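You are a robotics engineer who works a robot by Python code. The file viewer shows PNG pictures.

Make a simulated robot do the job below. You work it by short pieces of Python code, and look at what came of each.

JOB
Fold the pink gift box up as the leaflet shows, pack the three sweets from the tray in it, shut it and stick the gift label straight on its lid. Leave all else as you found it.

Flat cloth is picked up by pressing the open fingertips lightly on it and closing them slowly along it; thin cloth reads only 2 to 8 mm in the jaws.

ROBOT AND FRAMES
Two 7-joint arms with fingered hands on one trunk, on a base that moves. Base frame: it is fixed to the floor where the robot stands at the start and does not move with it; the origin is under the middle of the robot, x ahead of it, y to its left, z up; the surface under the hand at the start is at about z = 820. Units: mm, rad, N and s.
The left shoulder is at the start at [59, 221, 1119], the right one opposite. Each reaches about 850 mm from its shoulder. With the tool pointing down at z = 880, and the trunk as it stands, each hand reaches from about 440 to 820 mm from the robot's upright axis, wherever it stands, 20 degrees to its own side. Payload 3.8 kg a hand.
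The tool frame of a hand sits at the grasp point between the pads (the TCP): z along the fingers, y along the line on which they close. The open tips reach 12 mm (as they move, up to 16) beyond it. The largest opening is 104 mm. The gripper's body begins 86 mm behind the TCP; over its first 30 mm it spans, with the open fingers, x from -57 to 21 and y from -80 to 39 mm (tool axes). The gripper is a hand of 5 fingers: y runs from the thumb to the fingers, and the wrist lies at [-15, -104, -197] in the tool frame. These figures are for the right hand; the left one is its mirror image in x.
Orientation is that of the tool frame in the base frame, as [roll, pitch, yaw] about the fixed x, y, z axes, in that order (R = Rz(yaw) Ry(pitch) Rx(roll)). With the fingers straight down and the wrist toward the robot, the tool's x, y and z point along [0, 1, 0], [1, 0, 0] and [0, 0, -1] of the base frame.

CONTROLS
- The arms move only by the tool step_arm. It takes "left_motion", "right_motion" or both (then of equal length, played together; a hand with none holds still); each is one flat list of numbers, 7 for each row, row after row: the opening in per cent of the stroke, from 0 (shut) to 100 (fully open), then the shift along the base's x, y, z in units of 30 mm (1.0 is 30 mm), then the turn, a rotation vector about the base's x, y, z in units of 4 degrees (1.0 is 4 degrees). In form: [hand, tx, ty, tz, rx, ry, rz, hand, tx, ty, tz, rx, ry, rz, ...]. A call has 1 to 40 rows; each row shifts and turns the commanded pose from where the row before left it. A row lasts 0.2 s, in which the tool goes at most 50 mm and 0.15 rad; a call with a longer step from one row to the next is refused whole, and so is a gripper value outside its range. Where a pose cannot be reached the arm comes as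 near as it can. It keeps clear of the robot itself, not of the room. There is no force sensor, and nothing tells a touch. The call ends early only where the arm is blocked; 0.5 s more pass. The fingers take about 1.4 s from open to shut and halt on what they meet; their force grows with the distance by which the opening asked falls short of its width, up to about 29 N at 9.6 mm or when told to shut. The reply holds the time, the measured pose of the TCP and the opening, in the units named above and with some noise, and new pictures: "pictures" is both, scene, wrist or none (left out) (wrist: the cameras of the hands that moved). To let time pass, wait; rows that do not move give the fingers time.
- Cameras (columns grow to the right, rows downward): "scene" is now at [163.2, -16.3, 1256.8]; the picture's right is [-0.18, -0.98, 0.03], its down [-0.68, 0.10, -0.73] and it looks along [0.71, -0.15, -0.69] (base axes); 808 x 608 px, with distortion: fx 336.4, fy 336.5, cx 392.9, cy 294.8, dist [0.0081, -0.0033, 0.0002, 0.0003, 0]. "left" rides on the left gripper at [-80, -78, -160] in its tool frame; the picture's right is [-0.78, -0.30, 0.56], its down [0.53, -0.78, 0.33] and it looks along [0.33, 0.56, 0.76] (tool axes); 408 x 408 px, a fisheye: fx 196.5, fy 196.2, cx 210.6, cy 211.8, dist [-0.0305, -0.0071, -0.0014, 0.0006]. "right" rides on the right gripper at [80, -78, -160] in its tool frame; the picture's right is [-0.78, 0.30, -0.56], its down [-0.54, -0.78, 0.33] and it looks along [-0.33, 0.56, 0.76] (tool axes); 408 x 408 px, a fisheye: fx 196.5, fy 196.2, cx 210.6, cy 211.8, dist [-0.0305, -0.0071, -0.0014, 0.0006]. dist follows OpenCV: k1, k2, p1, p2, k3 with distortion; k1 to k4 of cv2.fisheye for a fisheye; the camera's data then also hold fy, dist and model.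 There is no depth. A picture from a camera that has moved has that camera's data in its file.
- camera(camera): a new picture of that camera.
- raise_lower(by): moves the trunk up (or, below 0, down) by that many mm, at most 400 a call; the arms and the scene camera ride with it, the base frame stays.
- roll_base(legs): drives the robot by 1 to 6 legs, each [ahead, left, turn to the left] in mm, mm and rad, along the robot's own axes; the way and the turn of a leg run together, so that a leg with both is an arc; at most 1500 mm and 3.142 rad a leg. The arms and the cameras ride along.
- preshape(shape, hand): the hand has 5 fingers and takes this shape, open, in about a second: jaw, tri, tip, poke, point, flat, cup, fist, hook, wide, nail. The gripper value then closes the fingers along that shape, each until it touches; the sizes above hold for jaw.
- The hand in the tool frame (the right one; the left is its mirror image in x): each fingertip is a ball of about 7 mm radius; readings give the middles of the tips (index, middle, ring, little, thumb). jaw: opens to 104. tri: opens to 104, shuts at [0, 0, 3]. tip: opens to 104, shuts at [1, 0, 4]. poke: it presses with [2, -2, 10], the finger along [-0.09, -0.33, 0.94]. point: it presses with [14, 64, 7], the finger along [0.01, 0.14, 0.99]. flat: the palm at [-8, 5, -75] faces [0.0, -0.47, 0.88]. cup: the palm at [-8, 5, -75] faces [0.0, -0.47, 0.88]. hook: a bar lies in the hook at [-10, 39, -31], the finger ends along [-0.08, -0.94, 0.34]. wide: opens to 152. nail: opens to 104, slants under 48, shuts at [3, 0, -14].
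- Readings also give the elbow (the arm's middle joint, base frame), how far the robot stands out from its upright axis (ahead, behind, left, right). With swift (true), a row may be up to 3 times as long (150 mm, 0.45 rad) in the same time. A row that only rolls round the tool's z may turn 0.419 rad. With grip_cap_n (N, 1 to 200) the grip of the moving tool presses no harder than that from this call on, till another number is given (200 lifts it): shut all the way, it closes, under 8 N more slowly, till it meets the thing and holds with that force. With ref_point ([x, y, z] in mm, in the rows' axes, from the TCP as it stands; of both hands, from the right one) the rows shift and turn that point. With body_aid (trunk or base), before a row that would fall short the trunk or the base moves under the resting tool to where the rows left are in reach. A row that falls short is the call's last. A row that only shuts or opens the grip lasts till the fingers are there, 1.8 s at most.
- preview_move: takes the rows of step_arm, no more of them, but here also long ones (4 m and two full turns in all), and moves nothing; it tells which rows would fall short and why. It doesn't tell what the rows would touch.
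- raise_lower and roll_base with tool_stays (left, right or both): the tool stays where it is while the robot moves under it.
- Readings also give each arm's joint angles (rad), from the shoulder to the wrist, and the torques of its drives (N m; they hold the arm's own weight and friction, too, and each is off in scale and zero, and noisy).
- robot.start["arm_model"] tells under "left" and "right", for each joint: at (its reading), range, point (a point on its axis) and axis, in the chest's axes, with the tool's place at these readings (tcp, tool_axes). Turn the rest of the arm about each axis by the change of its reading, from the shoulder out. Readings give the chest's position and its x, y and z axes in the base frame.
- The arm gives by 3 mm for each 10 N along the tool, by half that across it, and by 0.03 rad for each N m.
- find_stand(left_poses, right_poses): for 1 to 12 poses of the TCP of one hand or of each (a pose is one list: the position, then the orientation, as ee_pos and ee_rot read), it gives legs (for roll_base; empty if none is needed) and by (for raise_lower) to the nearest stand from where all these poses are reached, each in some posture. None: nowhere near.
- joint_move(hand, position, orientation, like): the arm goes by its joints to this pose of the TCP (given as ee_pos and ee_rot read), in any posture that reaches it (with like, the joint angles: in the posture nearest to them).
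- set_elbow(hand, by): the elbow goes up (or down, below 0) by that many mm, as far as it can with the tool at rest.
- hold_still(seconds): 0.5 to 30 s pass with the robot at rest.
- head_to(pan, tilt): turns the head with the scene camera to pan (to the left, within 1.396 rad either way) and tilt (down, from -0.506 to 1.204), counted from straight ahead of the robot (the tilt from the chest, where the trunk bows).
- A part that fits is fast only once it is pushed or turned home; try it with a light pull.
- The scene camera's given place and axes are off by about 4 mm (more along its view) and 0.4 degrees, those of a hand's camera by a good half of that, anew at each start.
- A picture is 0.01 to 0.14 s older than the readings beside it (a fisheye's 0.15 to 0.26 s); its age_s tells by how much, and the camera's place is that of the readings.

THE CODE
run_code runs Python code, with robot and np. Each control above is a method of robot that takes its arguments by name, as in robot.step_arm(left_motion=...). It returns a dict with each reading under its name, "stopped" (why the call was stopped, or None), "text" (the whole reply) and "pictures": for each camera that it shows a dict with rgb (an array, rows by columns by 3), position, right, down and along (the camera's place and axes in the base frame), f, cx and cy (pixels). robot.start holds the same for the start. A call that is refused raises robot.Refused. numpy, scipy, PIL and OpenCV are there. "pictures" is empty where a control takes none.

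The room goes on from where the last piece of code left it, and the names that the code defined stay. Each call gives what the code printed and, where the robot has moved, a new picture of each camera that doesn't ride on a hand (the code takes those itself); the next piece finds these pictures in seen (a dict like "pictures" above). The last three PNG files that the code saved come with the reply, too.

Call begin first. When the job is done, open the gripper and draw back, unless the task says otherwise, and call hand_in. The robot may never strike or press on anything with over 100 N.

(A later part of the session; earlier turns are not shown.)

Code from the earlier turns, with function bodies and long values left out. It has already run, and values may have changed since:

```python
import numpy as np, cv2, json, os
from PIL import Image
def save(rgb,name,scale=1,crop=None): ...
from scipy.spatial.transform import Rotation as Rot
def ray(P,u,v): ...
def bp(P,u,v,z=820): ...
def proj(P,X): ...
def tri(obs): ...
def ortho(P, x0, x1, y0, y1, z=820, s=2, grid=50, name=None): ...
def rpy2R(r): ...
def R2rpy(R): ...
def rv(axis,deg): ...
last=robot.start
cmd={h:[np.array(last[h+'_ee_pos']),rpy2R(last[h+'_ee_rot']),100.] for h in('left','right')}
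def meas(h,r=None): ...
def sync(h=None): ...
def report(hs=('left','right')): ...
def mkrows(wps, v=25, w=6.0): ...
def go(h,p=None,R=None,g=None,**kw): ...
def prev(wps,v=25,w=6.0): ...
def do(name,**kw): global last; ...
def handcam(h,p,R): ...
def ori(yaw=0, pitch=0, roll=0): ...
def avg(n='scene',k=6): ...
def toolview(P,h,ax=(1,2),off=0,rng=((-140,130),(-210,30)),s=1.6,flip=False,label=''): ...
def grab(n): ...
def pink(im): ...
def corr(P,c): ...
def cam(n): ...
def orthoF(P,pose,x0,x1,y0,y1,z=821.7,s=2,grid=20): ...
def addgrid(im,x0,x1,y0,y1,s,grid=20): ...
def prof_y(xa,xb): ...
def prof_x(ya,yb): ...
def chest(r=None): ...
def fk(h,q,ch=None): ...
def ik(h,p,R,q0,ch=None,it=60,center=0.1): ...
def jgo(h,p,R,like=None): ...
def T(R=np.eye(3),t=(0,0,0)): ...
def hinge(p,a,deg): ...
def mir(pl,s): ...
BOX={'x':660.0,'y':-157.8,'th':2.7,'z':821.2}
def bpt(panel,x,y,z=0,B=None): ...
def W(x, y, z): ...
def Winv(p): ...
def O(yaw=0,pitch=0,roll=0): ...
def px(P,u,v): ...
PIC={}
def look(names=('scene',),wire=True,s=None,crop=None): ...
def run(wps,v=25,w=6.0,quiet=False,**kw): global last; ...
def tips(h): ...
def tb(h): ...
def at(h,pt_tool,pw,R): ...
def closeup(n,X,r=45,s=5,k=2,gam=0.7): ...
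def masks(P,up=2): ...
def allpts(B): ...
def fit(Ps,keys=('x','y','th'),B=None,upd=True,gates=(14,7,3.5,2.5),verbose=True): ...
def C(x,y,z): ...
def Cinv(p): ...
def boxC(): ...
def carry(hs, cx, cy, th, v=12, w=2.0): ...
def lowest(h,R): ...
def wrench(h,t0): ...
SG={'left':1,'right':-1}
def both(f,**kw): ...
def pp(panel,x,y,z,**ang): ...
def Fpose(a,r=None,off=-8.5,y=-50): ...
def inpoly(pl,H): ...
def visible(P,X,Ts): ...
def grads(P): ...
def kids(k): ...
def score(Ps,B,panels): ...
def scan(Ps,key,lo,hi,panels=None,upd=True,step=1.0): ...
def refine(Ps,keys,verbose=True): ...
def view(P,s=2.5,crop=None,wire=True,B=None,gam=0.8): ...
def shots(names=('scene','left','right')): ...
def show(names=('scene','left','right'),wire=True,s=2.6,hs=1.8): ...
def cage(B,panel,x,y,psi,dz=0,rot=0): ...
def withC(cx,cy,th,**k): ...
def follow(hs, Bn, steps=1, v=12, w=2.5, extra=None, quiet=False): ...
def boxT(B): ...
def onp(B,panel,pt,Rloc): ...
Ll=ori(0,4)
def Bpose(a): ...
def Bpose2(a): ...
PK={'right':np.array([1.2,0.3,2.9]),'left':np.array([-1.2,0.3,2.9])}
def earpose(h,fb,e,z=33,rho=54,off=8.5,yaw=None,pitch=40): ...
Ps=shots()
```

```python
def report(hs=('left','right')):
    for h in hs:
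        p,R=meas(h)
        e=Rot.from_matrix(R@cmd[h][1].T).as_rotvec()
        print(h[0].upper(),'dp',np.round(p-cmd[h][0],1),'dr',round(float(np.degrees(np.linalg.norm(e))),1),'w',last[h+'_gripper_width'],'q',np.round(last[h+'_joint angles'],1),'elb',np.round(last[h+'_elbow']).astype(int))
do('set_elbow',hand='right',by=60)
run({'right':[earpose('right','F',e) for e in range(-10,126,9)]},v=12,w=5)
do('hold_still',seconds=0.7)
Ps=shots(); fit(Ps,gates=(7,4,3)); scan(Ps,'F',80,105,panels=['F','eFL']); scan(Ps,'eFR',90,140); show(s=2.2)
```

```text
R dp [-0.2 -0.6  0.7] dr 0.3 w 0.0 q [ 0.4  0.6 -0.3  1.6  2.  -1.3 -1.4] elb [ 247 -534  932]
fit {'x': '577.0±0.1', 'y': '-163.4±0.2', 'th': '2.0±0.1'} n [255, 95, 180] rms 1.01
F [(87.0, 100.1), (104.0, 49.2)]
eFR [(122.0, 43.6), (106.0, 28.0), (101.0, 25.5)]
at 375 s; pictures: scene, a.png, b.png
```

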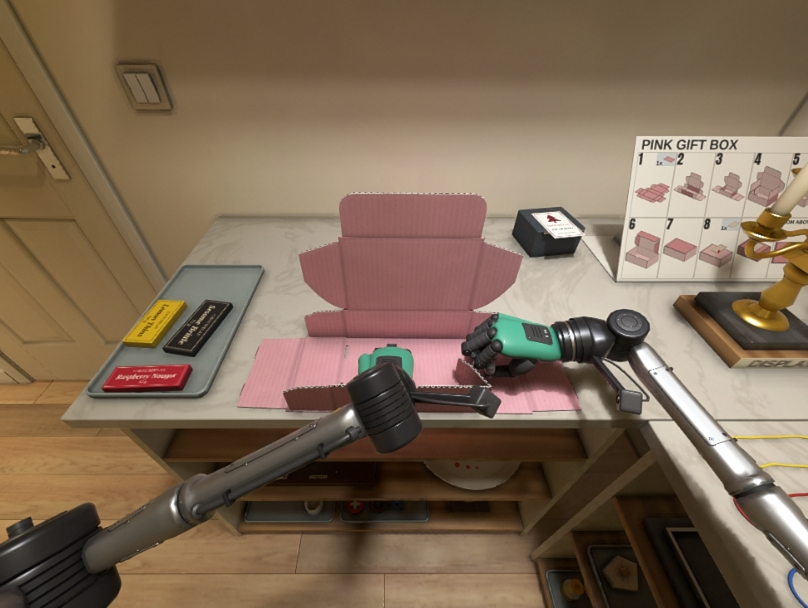

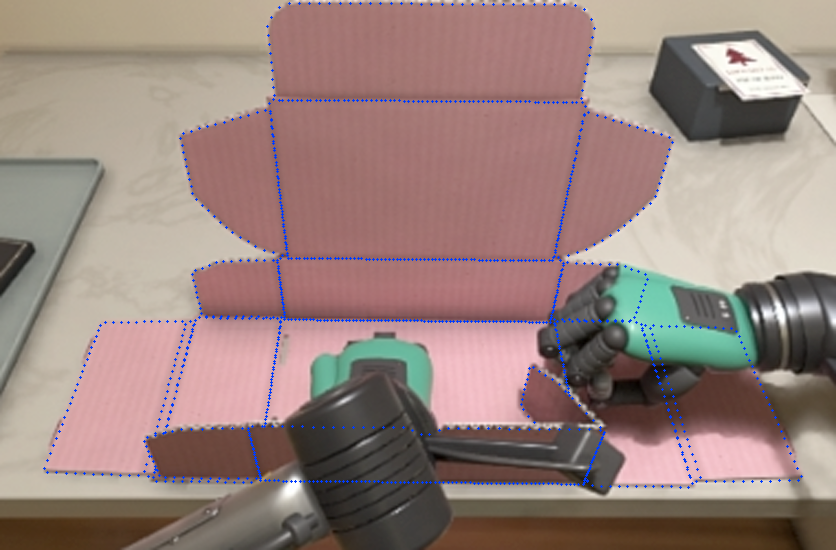

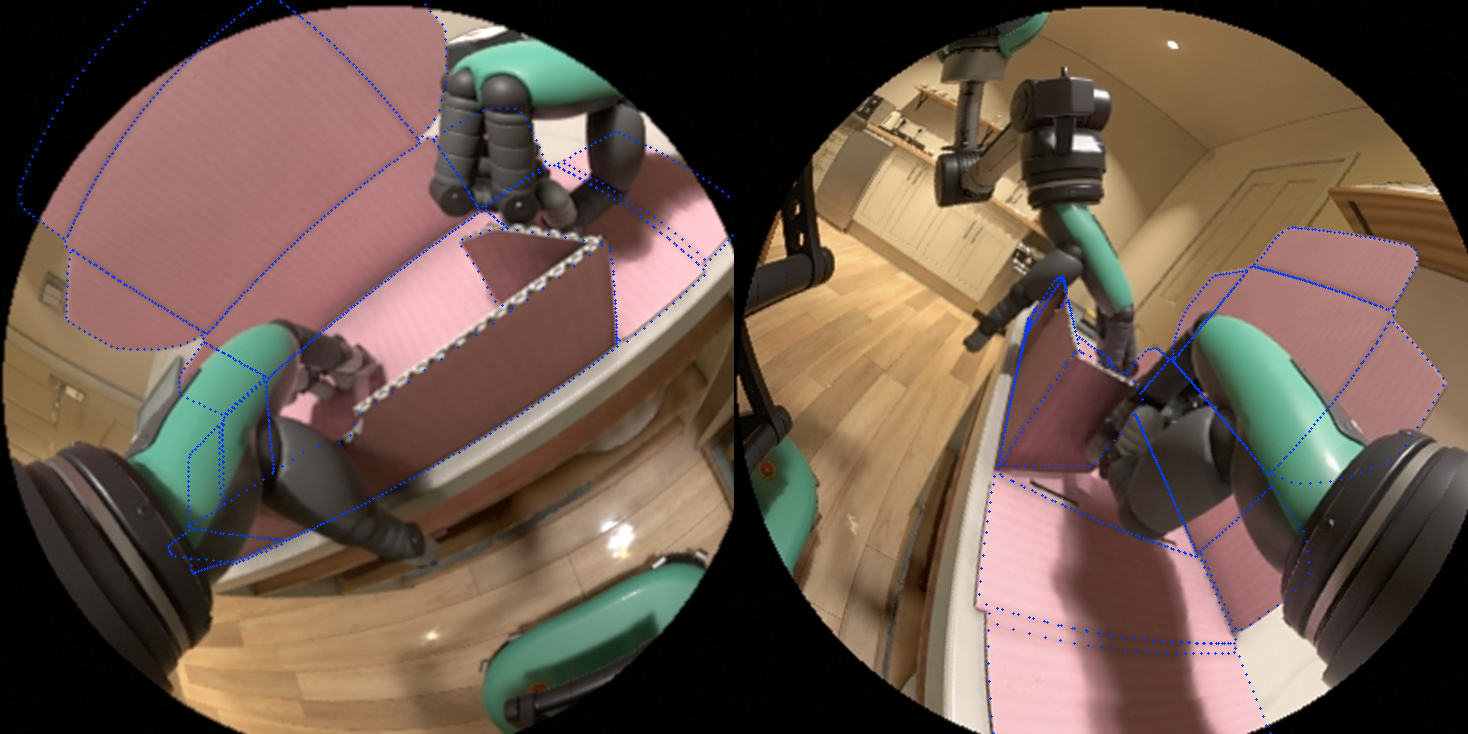

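```python
run({'right':[earpose('right','F',e) for e in (110,95,80,70)]},v=12,w=5)
Ps=shots(); scan(Ps,'eFR',70,110); scan(Ps,'F',80,105,panels=['F','eFL'])
p,R,_=earpose('right','B',-15)
off=W(0,-60,0)-W(0,0,0)
run({'right':[(at('right',PK['right'],W(-20,-225,40),cmd['right'][1]),None,None),(p+off+[0,0,5],R,None),(p,R,None)]},v=15)
Ps=shots(); scan(Ps,'B',80,100); show(s=2.2)
```

```text
R dp [ 0.3 -0.9  2. ] dr 0.4 w 0.0 q [ 0.2  0.7 -0.1  1.6  2.  -1.2 -1.4] elb [ 212 -557  940]
eFR [(84.0, 53.1), (70.0, 36.9), (101.0, 31.9)]
F [(87.0, 73.6), (102.0, 14.7)]
R dp [-0.2 -1.2  2.8] dr 0.3 w 0.0 q [ 0.9  0.4 -0.3  0.7  1.9 -1.6 -1.7] elb [ 362 -485  999]
B [(90.0, 575.8)]
at 382 s; pictures: scene, a.png, b.png
```

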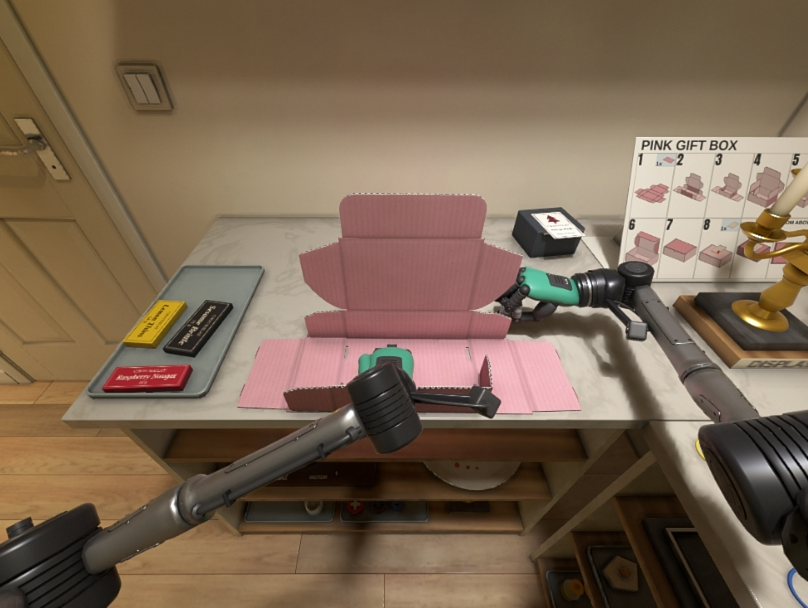

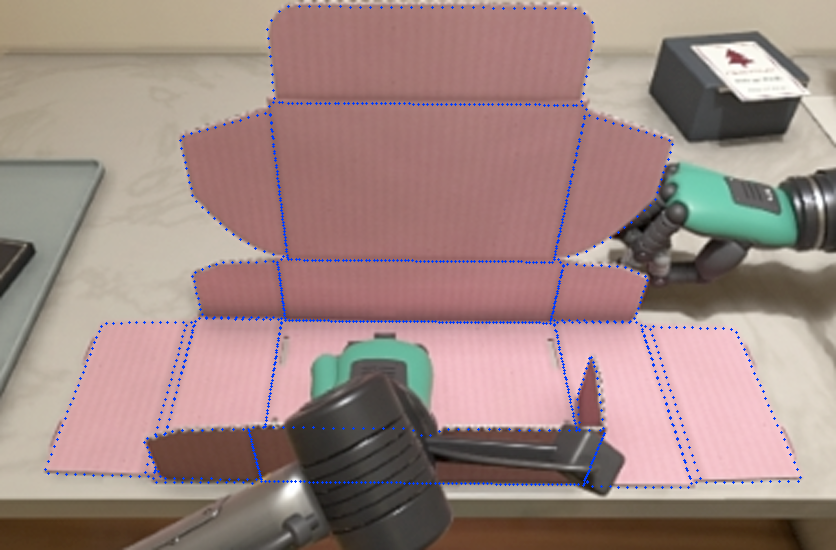

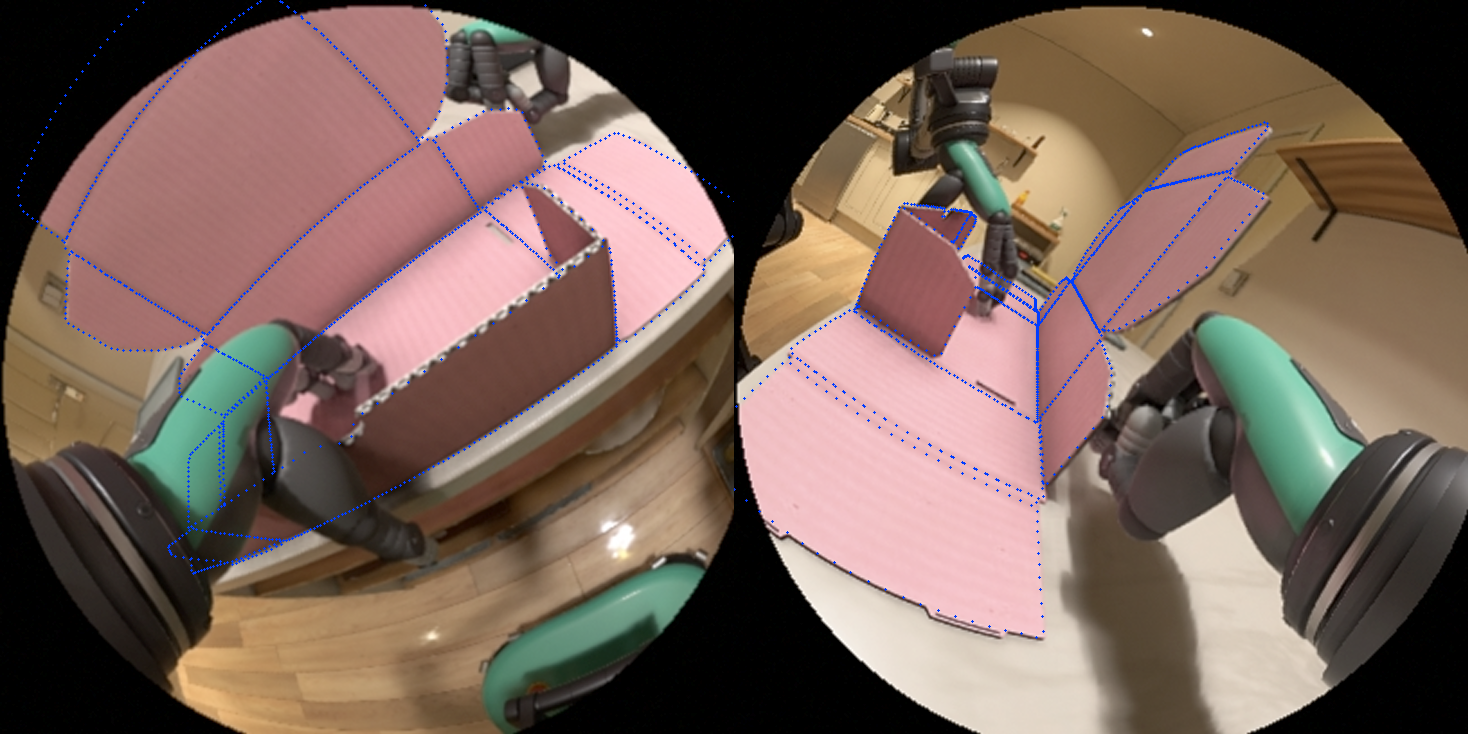

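```python
run({'right':[earpose('right','B',e) for e in list(range(-6,127,9))+[131]]},v=12,w=5)
do('hold_still',seconds=0.7)
Ps=shots(); scan(Ps,'B',80,100,panels=['B','lid','tuck','wL','wR','eBL']); scan(Ps,'eBR',90,140); im1=view(PIC['scene'],s=1.8)
run({'right':[earpose('right','B',e) for e in (115,100,85,70)]},v=12,w=5)
Ps=shots(); fit(Ps,gates=(4,3)); scan(Ps,'B',80,100,panels=['B','lid','tuck','wL','wR','eBL']); scan(Ps,'eBR',70,110); scan(Ps,'eFR',70,110)
show(('left','right')); Image.fromarray(np.hstack([im1,view(PIC['scene'],s=1.8)])).save('a.png')
```

```text
R dp [-1.1 -2.   3.1] dr 0.4 w 0.0 q [ 0.5  0.5 -0.3  1.4  1.9 -1.3 -1.4] elb [ 276 -514  935]
B [(84.0, 389.1)]
eBR [(133.0, 28.0), (138.0, 27.1), (101.0, 14.4)]
R dp [-1.   0.4  3.1] dr 0.2 w 0.0 q [ 0.5  0.6 -0.3  1.3  2.  -1.4 -1.5] elb [ 273 -530  948]
fit {'x': '576.8±0.2', 'y': '-163.1±0.2', 'th': '0.5±0.1'} n [234, 65, 199] rms 1.17
B [(83.0, 426.8)]
eBR [(95.0, 66.1), (99.0, 64.8), (73.0, 23.4)]
eFR [(83.0, 61.7), (104.0, 31.3)]
at 388 s; pictures: scene, b.png, a.png
```

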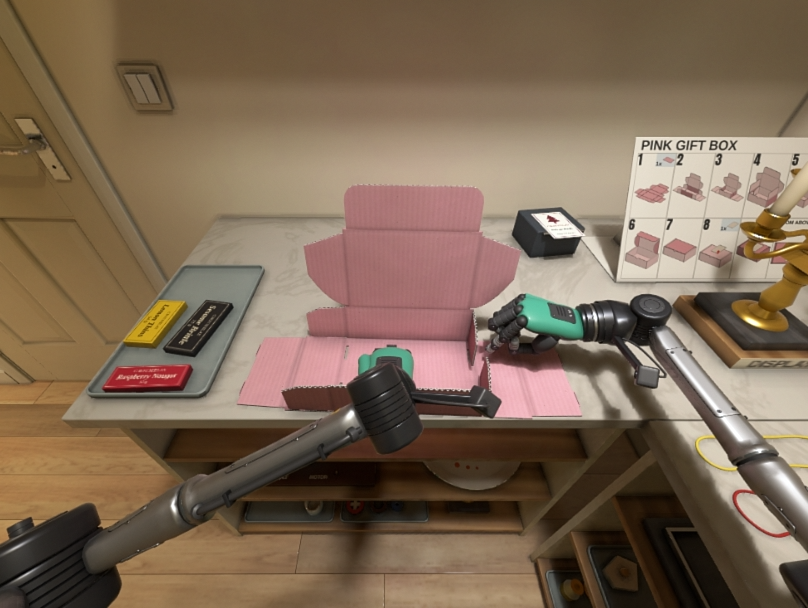

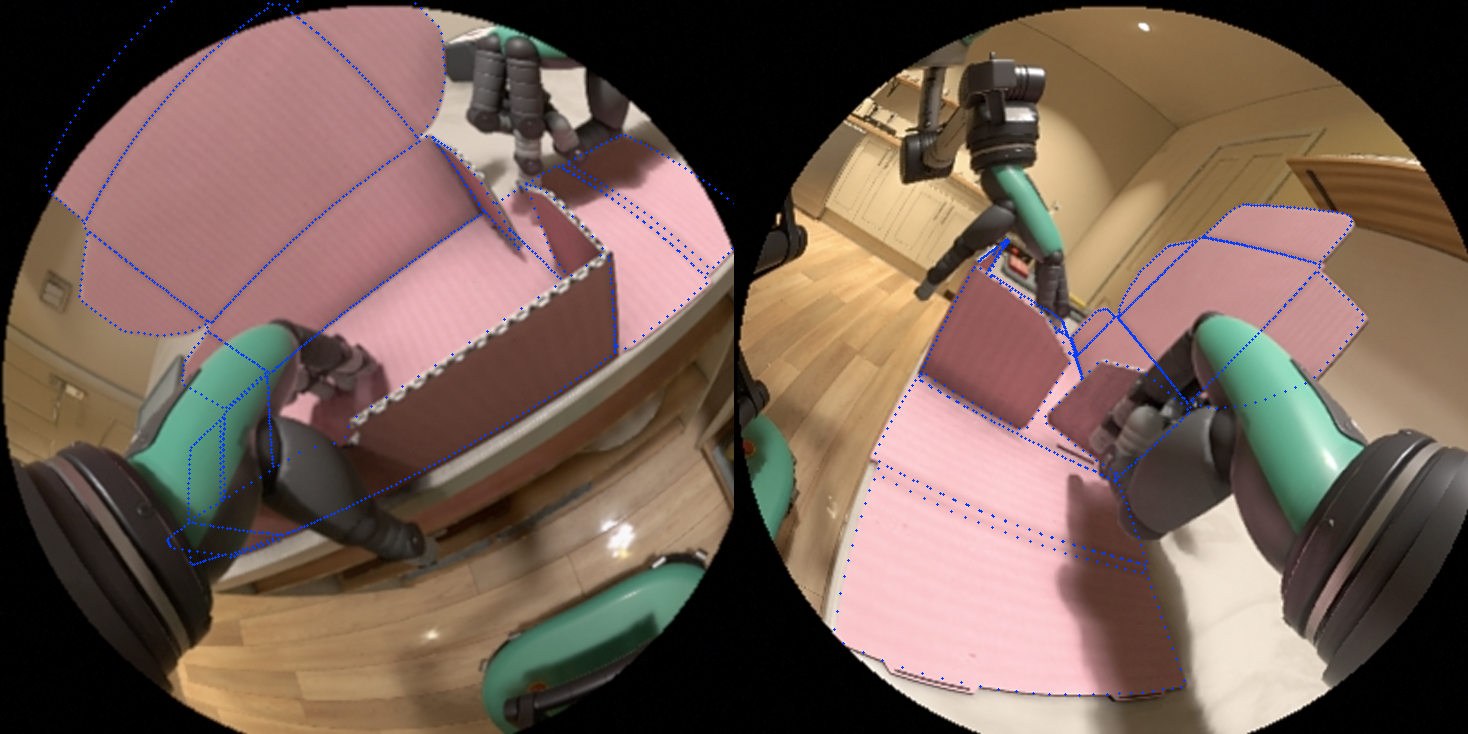

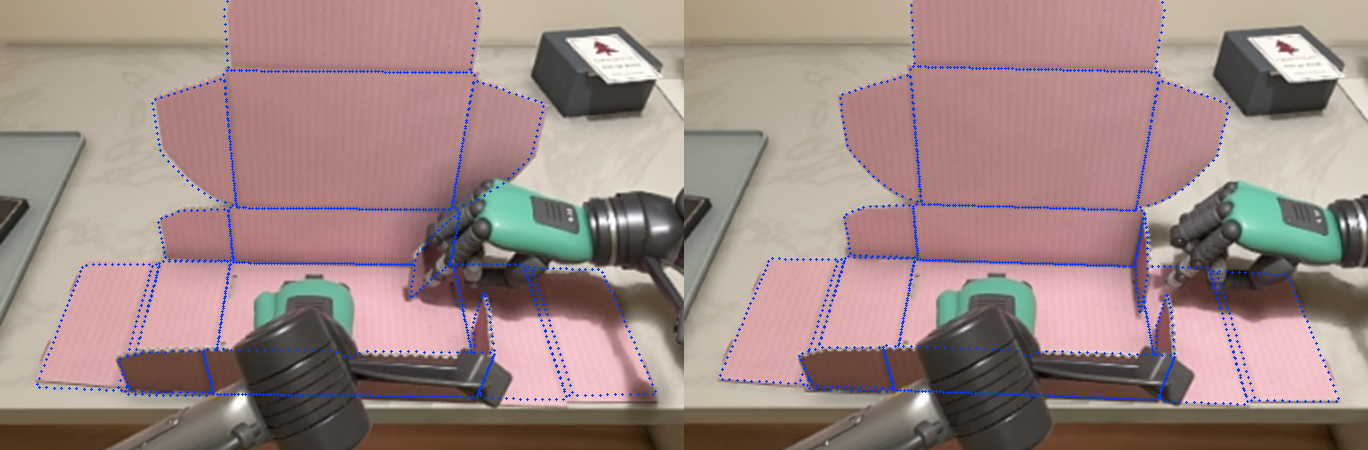

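```python
BOX['eBR']=97
run({'right':[(cmd['right'][0]+W(0,-70,30)-W(0,0,0),None,None)],'left':[(*onp(BOX,'base',[-55,15,110],Ll),None)]},v=15)
run({'right':[(W(-40,-200,130),O(30,10),None)],'left':[(W(-60,200,130),O(-30,20),None)]})
do('preshape',shape='jaw',hand='right'); cmd['right'][2]=100
do('preshape',shape='poke',hand='left'); cmd['left'][2]=100
Lr=ori(0,4)
run({'right':[(*onp(BOX,'base',[-55,-15,110],Lr),None)],'left':[earpose('left','F',-25,z=110)]})
run({'right':[(*onp(BOX,'base',[-55,-15,25],Lr),None)],'left':[earpose('left','F',-25)]},v=15)
go('right',*onp(BOX,'base',[-55,-15,5],Lr),v=6); print(tb('right')[:2])
Ps=shots(); fit(Ps,gates=(7,4,3)); show(s=2.2)
```

```text
R dp [-0.7 -0.6  1. ] dr 0.3 w 0.0 q [ 0.6  0.7 -0.2  1.3  2.1 -1.5 -1.5] elb [ 272 -556  966]
L dp [ 0.6  1.6 -3.4] dr 0.3 w 98.0 q [ 0.8  0.3 -0.9  2.2  0.1 -1.9  1. ] elb [312 131 944]
R dp [-0.3 -1.   0.8] dr 0.2 w 0.0 q [-0.   1.3  0.1  2.4  1.1 -0.9  0.3] elb [ 181 -659 1091]
L dp [ 0.1 -0.4 -2.7] dr 0.3 w 98.0 q [ 0.1  1.4 -0.2  2.4  0.9 -0.6  0.6] elb [ 137  354 1120]
R dp [-0.2 -0.3  0.9] dr 0.3 w 95.9 q [ 0.8  0.4 -0.9  2.3  0.2 -1.9  1.1] elb [ 336 -471  955]
L dp [-0.6  2.8 -3.3] dr 0.5 w 0.0 q [ 0.8  1.6 -1.3  2.4 -1.6 -0.2  2.7] elb [ 124  362 1159]
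R dp [-2.1 -0.1  1.3] dr 0.4 w 95.9 q [ 0.6  0.5 -1.   2.2  0.1 -1.7  1.1] elb [ 298 -489  938]
L dp [-0.1  1.4 -4. ] dr 0.5 w 0.0 q [ 0.7  1.5 -1.4  2.3 -1.8 -0.3  2.7] elb [ 146  356 1115]
R dp [-2.1 -0.5  3.1] dr 0.3 w 96.1 q [ 0.6  0.5 -1.   2.2  0.1 -1.6  1.1] elb [ 293 -493  936]
[[ -0.5 -10.5  10.6]
 [  1.8 -27.   11.1]]
fit {'x': '575.9±0.2', 'y': '-162.1±0.2', 'th': '0.6±0.1'} n [254, 162, 95] rms 0.82
at 402 s; pictures: scene, a.png, b.png
```

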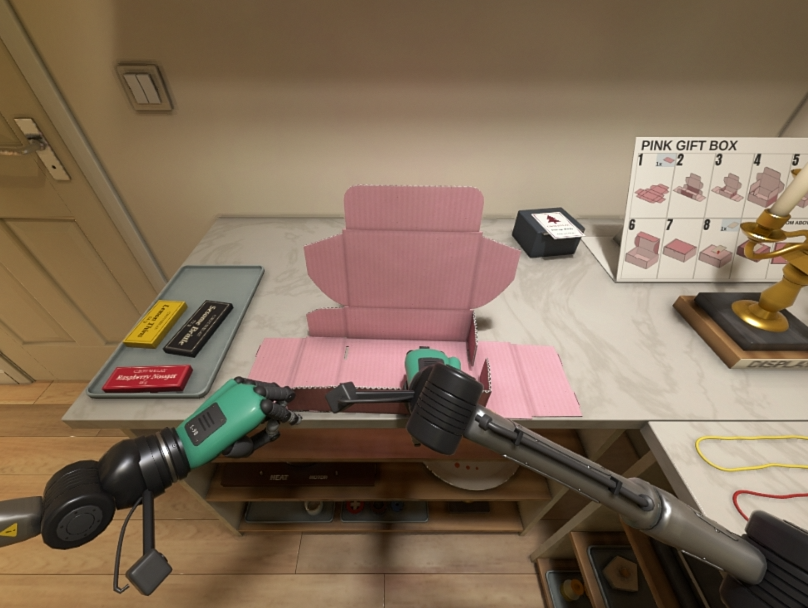

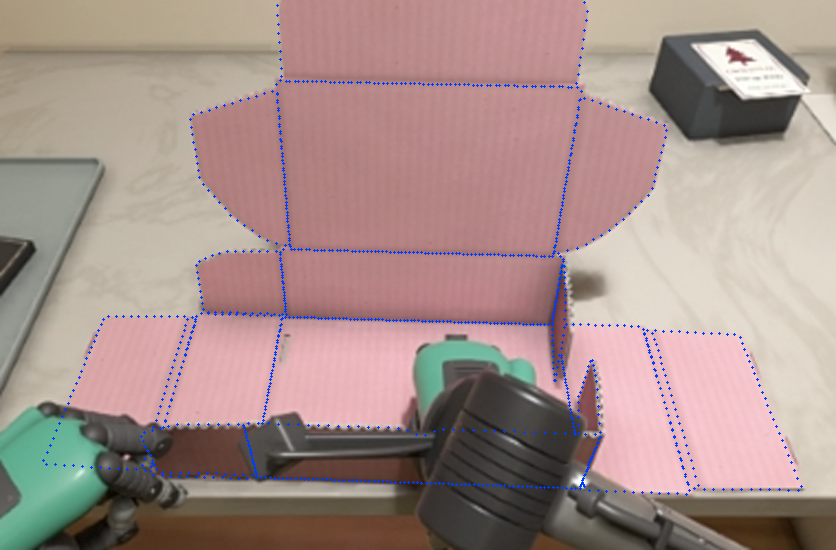

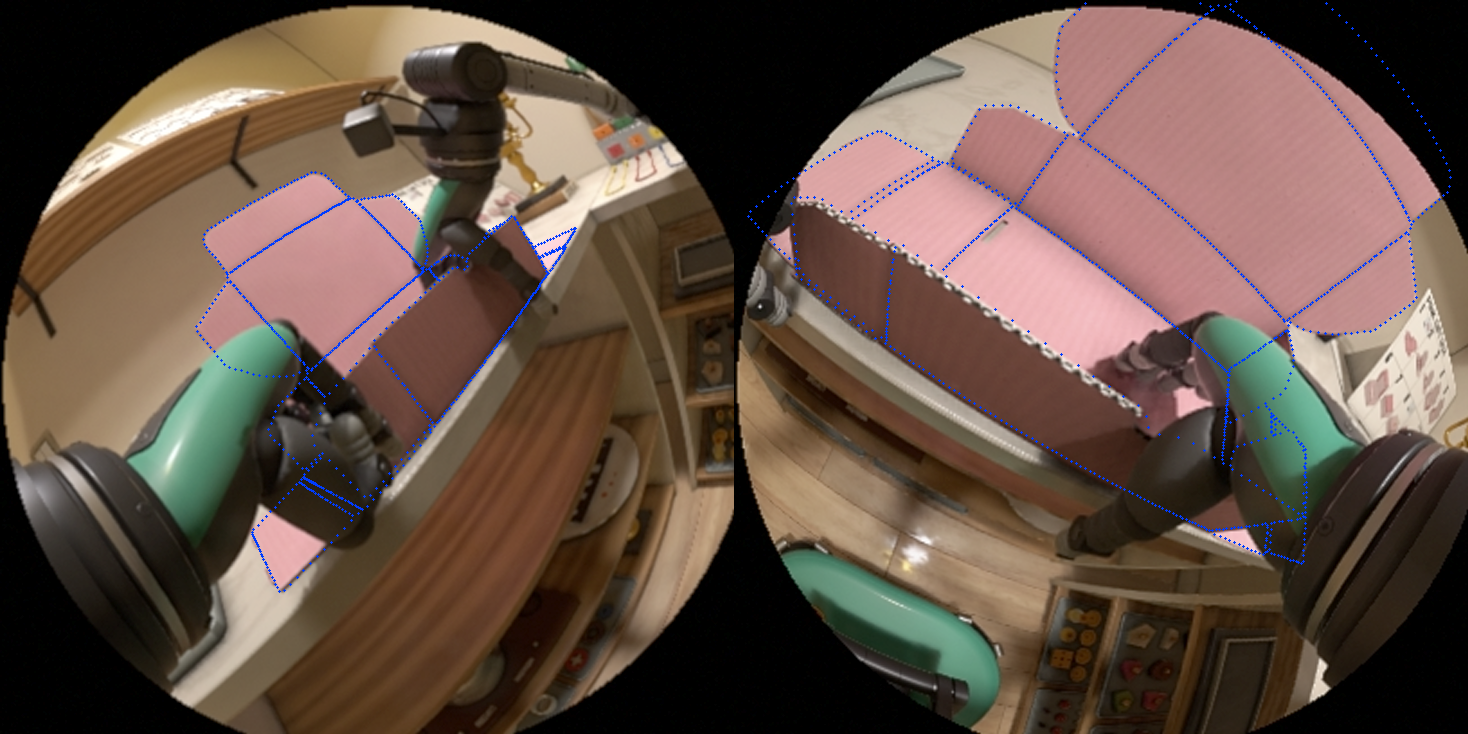

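```python
sync('left')
wp={'left':[earpose('left','F',e) for e in list(range(-19,126,9))+[128]]}
r=prev(wp,v=12,w=5)
if 'every row is in reach' in r['text']:
    run(wp,v=12,w=5); do('hold_still',seconds=0.7)
    Ps=shots(); fit(Ps,gates=(7,4,3)); scan(Ps,'F',80,105,panels=['F','eFR']); scan(Ps,'eFL',90,140)
    run({'left':[earpose('left','F',e) for e in (110,95,80,70)]},v=12,w=5)
    Ps=shots(); scan(Ps,'eFL',70,110); scan(Ps,'F',80,105); show(('scene',),s=2.2)
```

```text
left hand would fall short: row 4, 5, 6, 7, 8, 9, 10, 11, 12, 13 (row 4: joint 7 at its end (1 is at the shoulder); short by 6.0 mm and 0.035 rad; another posture of the arm reaches the last pose; with body_aid the robot looks for a place from which the rows are in reach)
left fingertips at the last pose, as now bent (base frame): [[548.0, -76.0, 854.0], [558.0, -41.0, 889.0], [574.0, -32.0, 893.0], [587.0, -27.0, 898.0], [543.0, -46.0, 885.0]]
at 404 s; pictures: scene
```

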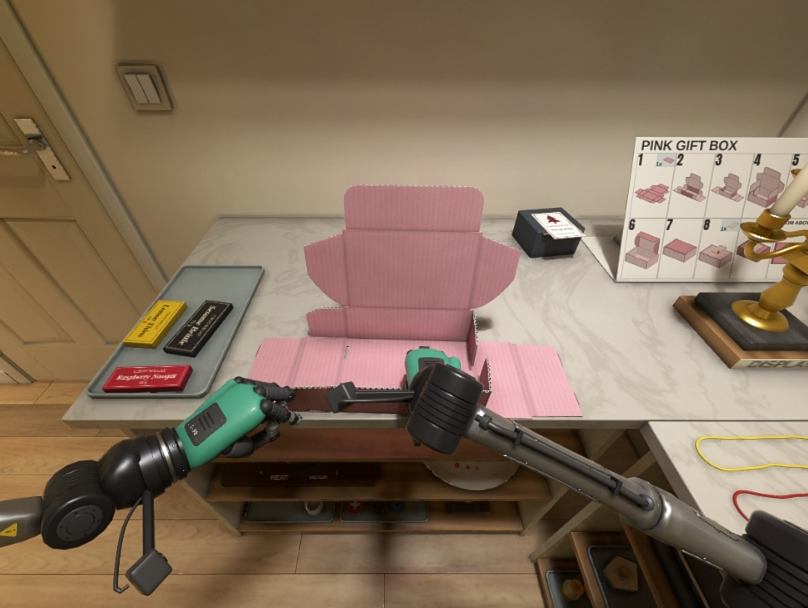

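```python
go('left',W(-90,260,70),O(-35,30),v=20)
go('left',W(-50,330,190),O(-35,20))
jgo('left',W(-50,330,190),O(-45,20),like=[0.1,0.7,0.1,2.1,1.5,-1.2,-0.7])
run({'left':[earpose('left','F',-25,z=110),earpose('left','F',-25)]})
wp={'left':[earpose('left','F',e) for e in list(range(-19,126,9))+[128]]}
r=prev(wp,v=12,w=5)
if 'every row is in reach' in r['text']:
    run(wp,v=12,w=5); do('hold_still',seconds=0.7)
    Ps=shots(); fit(Ps,gates=(7,4,3)); scan(Ps,'F',80,105,panels=['F','eFR']); scan(Ps,'eFL',90,140)
    run({'left':[earpose('left','F',e) for e in (110,95,80,70)]},v=12,w=5)
    Ps=shots(); scan(Ps,'eFL',70,110); scan(Ps,'F',80,105); show(('scene',),s=2.2)
```

```text
L dp [-0.2  1.8 -0.1] dr 0.3 w 0.0 q [ 0.7  1.8 -1.3  2.3 -1.7 -0.2  3. ] elb [ 102  357 1192]
NOTE ['left hand out of reach, approached as far as the arm can: row 1 (row 1: joint 7 at its end (1 is at the shoulder); short by 8.0 mm and 0.017 rad)']
STOPPED None
L dp [ -34.9  -62.5 -105.3] dr 9.2 w 0.0 q [ 0.1  2.  -0.6  2.3 -1.6 -0.4  3. ] elb [ 142  344 1262]
Traceback (most recent call last):
  File "code49", line 3, in <module>
    go('left',W(-50,330,190),O(-35,20))
    ~~^^^^^^^^^^^^^^^^^^^^^^^^^^^^^^^^^
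  File "code4", line 57, in go
    def go(h,p=None,R=None,g=None,**kw): return run({h:[(p,R,g)]},**kw)
                                                ~~~^^^^^^^^^^^^^^^^^^^^
  File "code14", line 100, in run
    raise RuntimeError('move ended early')
RuntimeError: move ended early
at 409 s; pictures: scene
```

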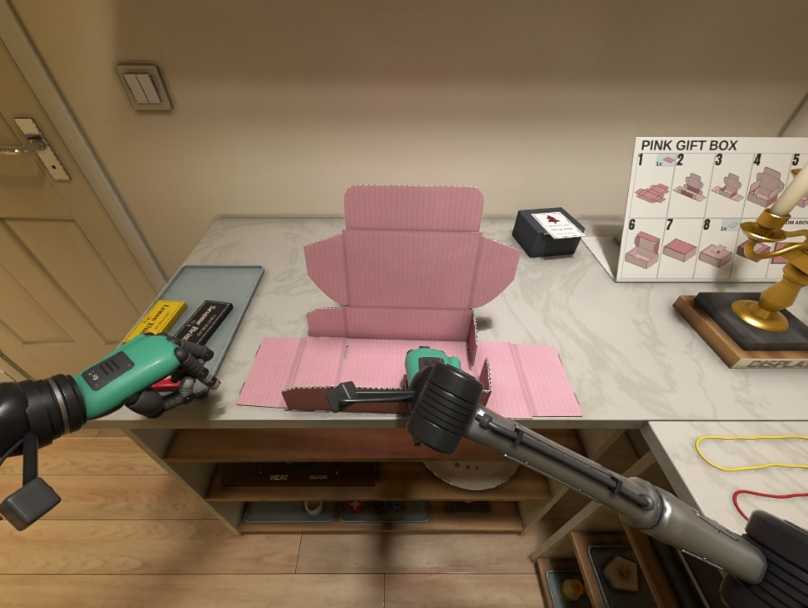

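```python
def jcheck(h,p,R,like):
    q,e,pts=ik(h,np.array(p,float),R,like); q0=np.array(last[h+'_joint angles']); print(q.round(2),round(e,1))
    for f in np.linspace(0,1,6):
        pp_,RR_,pts,_=fk(h,q0+(q-q0)*f); s=1 if h=='right' else -1
        print(Cinv(pp_).round(),'cam',Cinv(pp_+RR_@[80*s,-78,-160]).round(),'elb',Cinv(pts[3]).round())
jcheck('left',W(-50,340,200),O(-45,20),[0.1,0.7,0.1,2.1,1.5,-1.2,-0.7])
```

```text
[ 0.05  0.98  0.47  2.05  1.69 -1.28 -0.56] 0.0
[  8. 271.  86.] cam [-156.  296.  187.] elb [-325.  524.  441.]
[113. 296. 172.] cam [-77. 271. 208.] elb [-325.  537.  390.]
[159. 374. 208.] cam [ -8. 278. 238.] elb [-327.  542.  337.]
[146. 421. 183.] cam [ 13. 301. 260.] elb [-330.  536.  286.]
[100. 396. 161.] cam [-26. 324. 290.] elb [-335.  522.  236.]
[ 46. 341. 200.] cam [-99. 381. 324.] elb [-341.  500.  189.]
at 409 s; pictures: none, as the robot has not moved
```

```python
jgo('left',W(-50,340,200),O(-45,20),like=[0.1,0.7,0.1,2.1,1.5,-1.2,-0.7]); sync('left')
run({'left':[earpose('left','F',-25,z=110),earpose('left','F',-25)]})
wp={'left':[earpose('left','F',e) for e in list(range(-19,126,9))+[128]]}
r=prev(wp,v=12,w=5)
if 'every row is in reach' in r['text']:
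    run(wp,v=12,w=5); do('hold_still',seconds=0.7)
    Ps=shots(); fit(Ps,gates=(7,4,3)); scan(Ps,'F',80,105,panels=['F','eFR']); scan(Ps,'eFL',90,140)
    run({'left':[earpose('left','F',e) for e in (110,95,80,70)]},v=12,w=5)
    Ps=shots(); scan(Ps,'eFL',70,110); scan(Ps,'F',80,105); show(('scene',),s=2.2)
```

```text
L dp [-0.2 -0.3  1.1] dr 0.3 w 0.0 q [ 0.1  1.   0.5  2.   1.7 -1.3 -0.6] elb [ 129  316 1004]
elbow [128.8, 315.6, 1003.7]
L dp [ 0.4  1.2 -0.5] dr 0.5 w 0.0 q [-0.4  0.4  0.1  2.3  1.5 -0.8 -1.1] elb [  3 174 917]
every row is in reach
left fingertips at the last pose, as now bent (base frame): [[547.0, -76.0, 852.0], [558.0, -40.0, 887.0], [574.0, -32.0, 892.0], [586.0, -26.0, 896.0], [543.0, -46.0, 884.0]]
L dp [-0.1  0.5  0.1] dr 0.3 w 0.0 q [ 0.4  0.4 -0.3  1.5  1.8 -1.4 -1.4] elb [231 178 911]
fit {'x': '575.8±0.2', 'y': '-162.6±0.2', 'th': '0.8±0.1'} n [256, 81, 81] rms 0.84
F [(87.0, 89.2), (98.0, 46.2)]
eFL [(130.0, 40.9), (120.0, 25.1), (108.0, 24.7)]
L dp [-0.2  0.8 -0.9] dr 0.1 w 0.0 q [ 0.3  0.5 -0.1  1.6  1.8 -1.3 -1.3] elb [193 205 912]
eFL [(97.0, 49.7), (90.0, 33.6), (86.0, 29.8)]
F [(86.0, 122.0)]
at 430 s; pictures: scene, a.png
```

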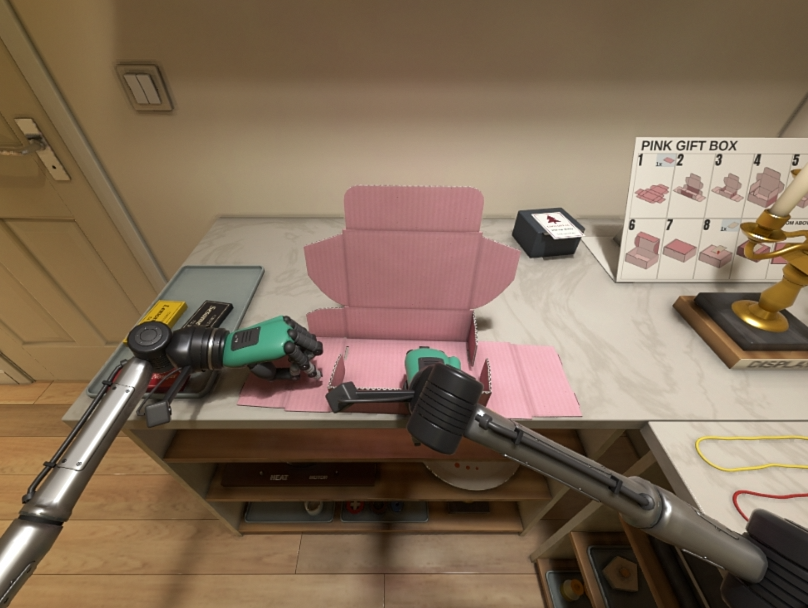

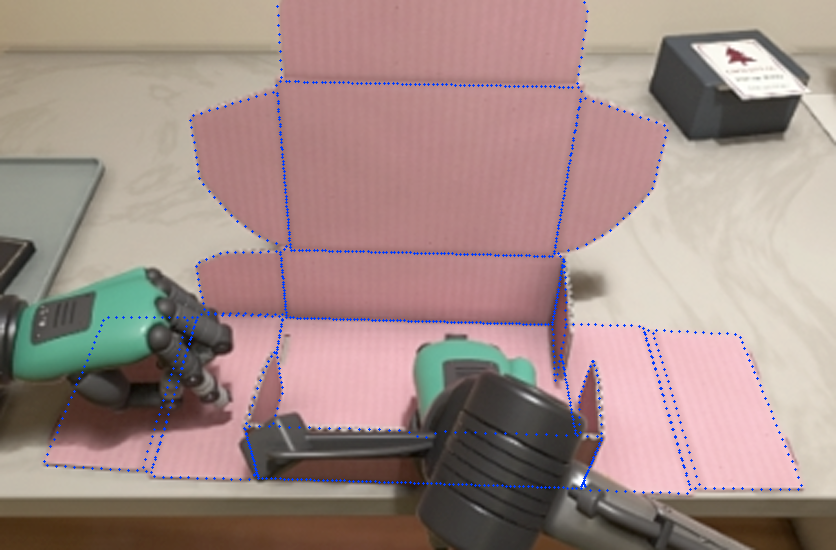

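```python
p,R,_=earpose('left','B',-22,z=36)
off=W(0,55,0)-W(0,0,0)
run({'left':[(at('left',PK['left'],W(-20,220,50),cmd['left'][1]),None,None),(p+off+[0,0,12],R,None),(p,R,None)]},v=15)
run({'left':[earpose('left','B',e) for e in list(range(-14,122,9))+[125]]},v=12,w=5)
do('hold_still',seconds=0.7)
WALL=['B','lid','tuck','wL','wR']
Ps=shots(); fit(Ps,gates=(7,4,3)); scan(Ps,'B',75,100,panels=WALL); scan(Ps,'eBL',90,140)
run({'left':[earpose('left','B',e) for e in (112,100,85,70)]},v=12,w=5)
go('left',cmd['left'][0]+W(0,60,40)-W(0,0,0),v=15)
Ps=shots(); fit(Ps,gates=(4,3)); scan(Ps,'B',75,100,panels=WALL); scan(Ps,'eBL',70,110); scan(Ps,'eFL',70,110); show(s=2.2)
```

```text
L dp [ 0.8  0.5 -0.5] dr 0.6 w 0.0 q [ 1.   0.3 -0.3  0.7  1.7 -1.6 -1.7] elb [354 156 999]
L dp [-0.3  2.5  1.5] dr 0.4 w 0.0 q [ 0.5  0.4 -0.3  1.4  1.7 -1.3 -1.4] elb [255 165 919]
fit {'x': '572.1±0.3', 'y': '-163.7±0.3', 'th': '0.1±0.1'} n [175, 51, 53] rms 1.57
B [(86.0, 398.1)]
eBL [(127.0, 36.1), (115.0, 14.0), (98.0, 12.2)]
L dp [-0.2 -0.7  0.3] dr 0.4 w 0.0 q [ 0.5  0.4 -0.2  1.3  1.8 -1.4 -1.4] elb [256 185 925]
L dp [ 0.9 -0.4 -1.6] dr 0.4 w 0.0 q [ 0.6  0.5 -0.1  1.3  1.9 -1.5 -1.4] elb [262 214 946]
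fit {'x': '573.0±0.2', 'y': '-161.9±0.2', 'th': '0.2±0.1'} n [265, 139, 100] rms 1.29
B [(87.0, 461.9)]
eBL [(97.0, 73.8), (79.0, 35.2)]
eFL [(97.0, 56.9), (87.0, 40.2), (84.0, 40.0)]
at 448 s; pictures: scene, a.png, b.png
```

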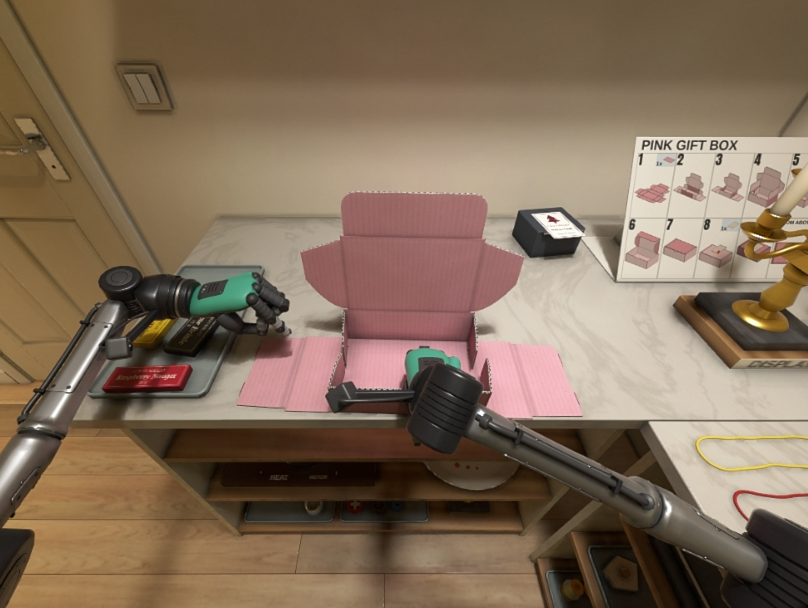

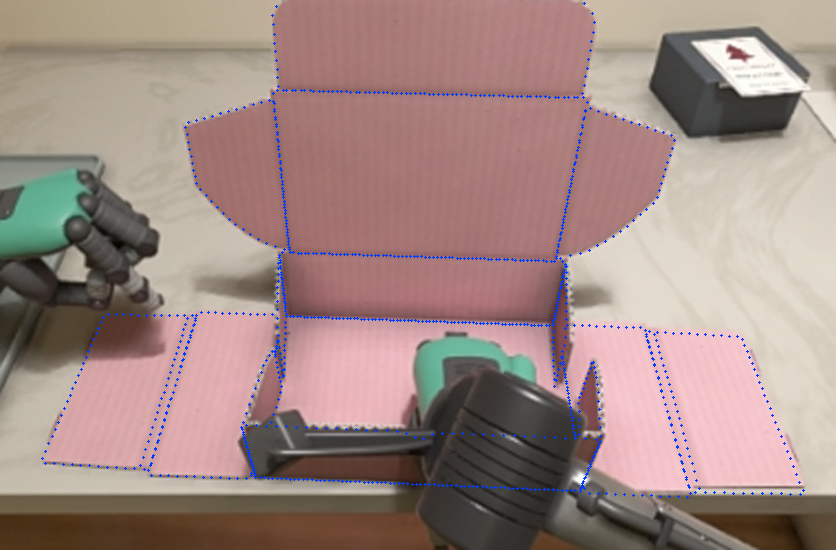

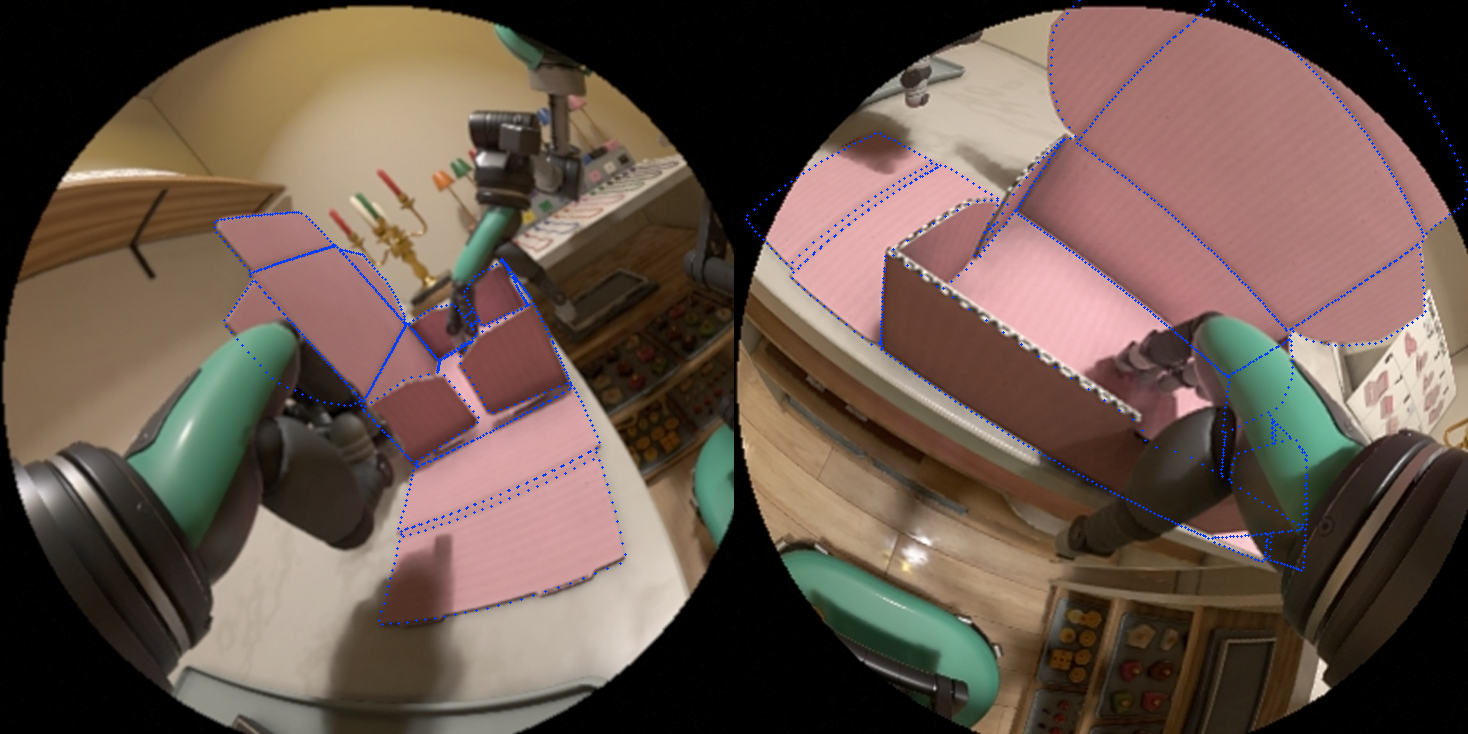

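```python
def refit(keys=('x','y','th','B'),names=('scene','left','right'),gates=(7,4,3)):
    Ps=shots(names); fit(Ps,keys=keys,gates=gates); print('C',boxC()); return Ps
Ps=refit()
hold=lambda h,y,z,x=-55: (*onp(BOX,'base',[x,y,z],ori(0,4)),None)
go('left',W(-20,300,150),O(-50,30))
run({'right':[hold('right',-15,28),hold('right',80,28,-57),hold('right',97,28,-57)]},v=10)
run({'right':[hold('right',60,28),hold('right',8,28)]},v=15)
Ps=refit(); scan(Ps,'eBL',70,110); scan(Ps,'eFL',70,110)
run({'right':[hold('right',8,20,-118),hold('right',8,20,-166)]},v=8)
run({'right':[hold('right',8,28,-150)]},v=8)
BOX.update({k:v for k,v in withC(41,boxC()[0][1],boxC()[1]).items()})
Ps=refit(gates=(20,10,5,3)); scan(Ps,'F',75,100); show(s=2.2)
```

```text
fit {'x': '575.1±0.2', 'y': '-162.3±0.2', 'th': '0.7±0.0', 'B': '87.8±0.1'} n [264, 140, 103] rms 0.69
C (array([83. , -0.5]), -2.0)
L dp [0.3 0.7 0.2] dr 0.5 w 0.0 q [ 0.1  0.8  0.3  2.   1.7 -1.2 -0.8] elb [134 283 965]
R dp [-1.3 -0.1  1.4] dr 0.4 w 96.3 q [ 0.8  0.2 -1.1  1.9 -0.  -1.8  1.2] elb [ 327 -384  933]
R dp [-3.3 -0.   1. ] dr 0.3 w 96.3 q [ 0.7  0.4 -1.   2.2  0.1 -1.7  1.1] elb [ 308 -467  932]
fit {'x': '574.4±0.2', 'y': '-162.4±0.2', 'th': '0.7±0.0', 'B': '87.9±0.1'} n [279, 201, 155] rms 0.72
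C (array([82.2, -0.6]), -2.0)
eBL [(96.0, 72.3), (80.0, 50.6)]
eFL [(90.0, 53.5), (106.0, 19.7), (110.0, 18.6)]
R dp [-0.8 -0.7  1.3] dr 0.3 w 97.3 q [ 0.5  0.5 -1.2  2.4 -0.2 -1.9  1.3] elb [ 269 -478  913]
R dp [-1.6  0.6  1.7] dr 0.4 w 97.3 q [ 0.6  0.5 -1.2  2.4 -0.1 -1.9  1.2] elb [ 279 -476  920]
fit {'x': '525.3±0.3', 'y': '-166.3±0.2', 'th': '-1.7±0.1', 'B': '88.5±0.1'} n [222, 184, 141] rms 0.81
C (array([33. , -2.1]), -4.4)
F [(80.0, 170.6), (91.0, 103.1)]
at 468 s; pictures: scene, a.png, b.png
```

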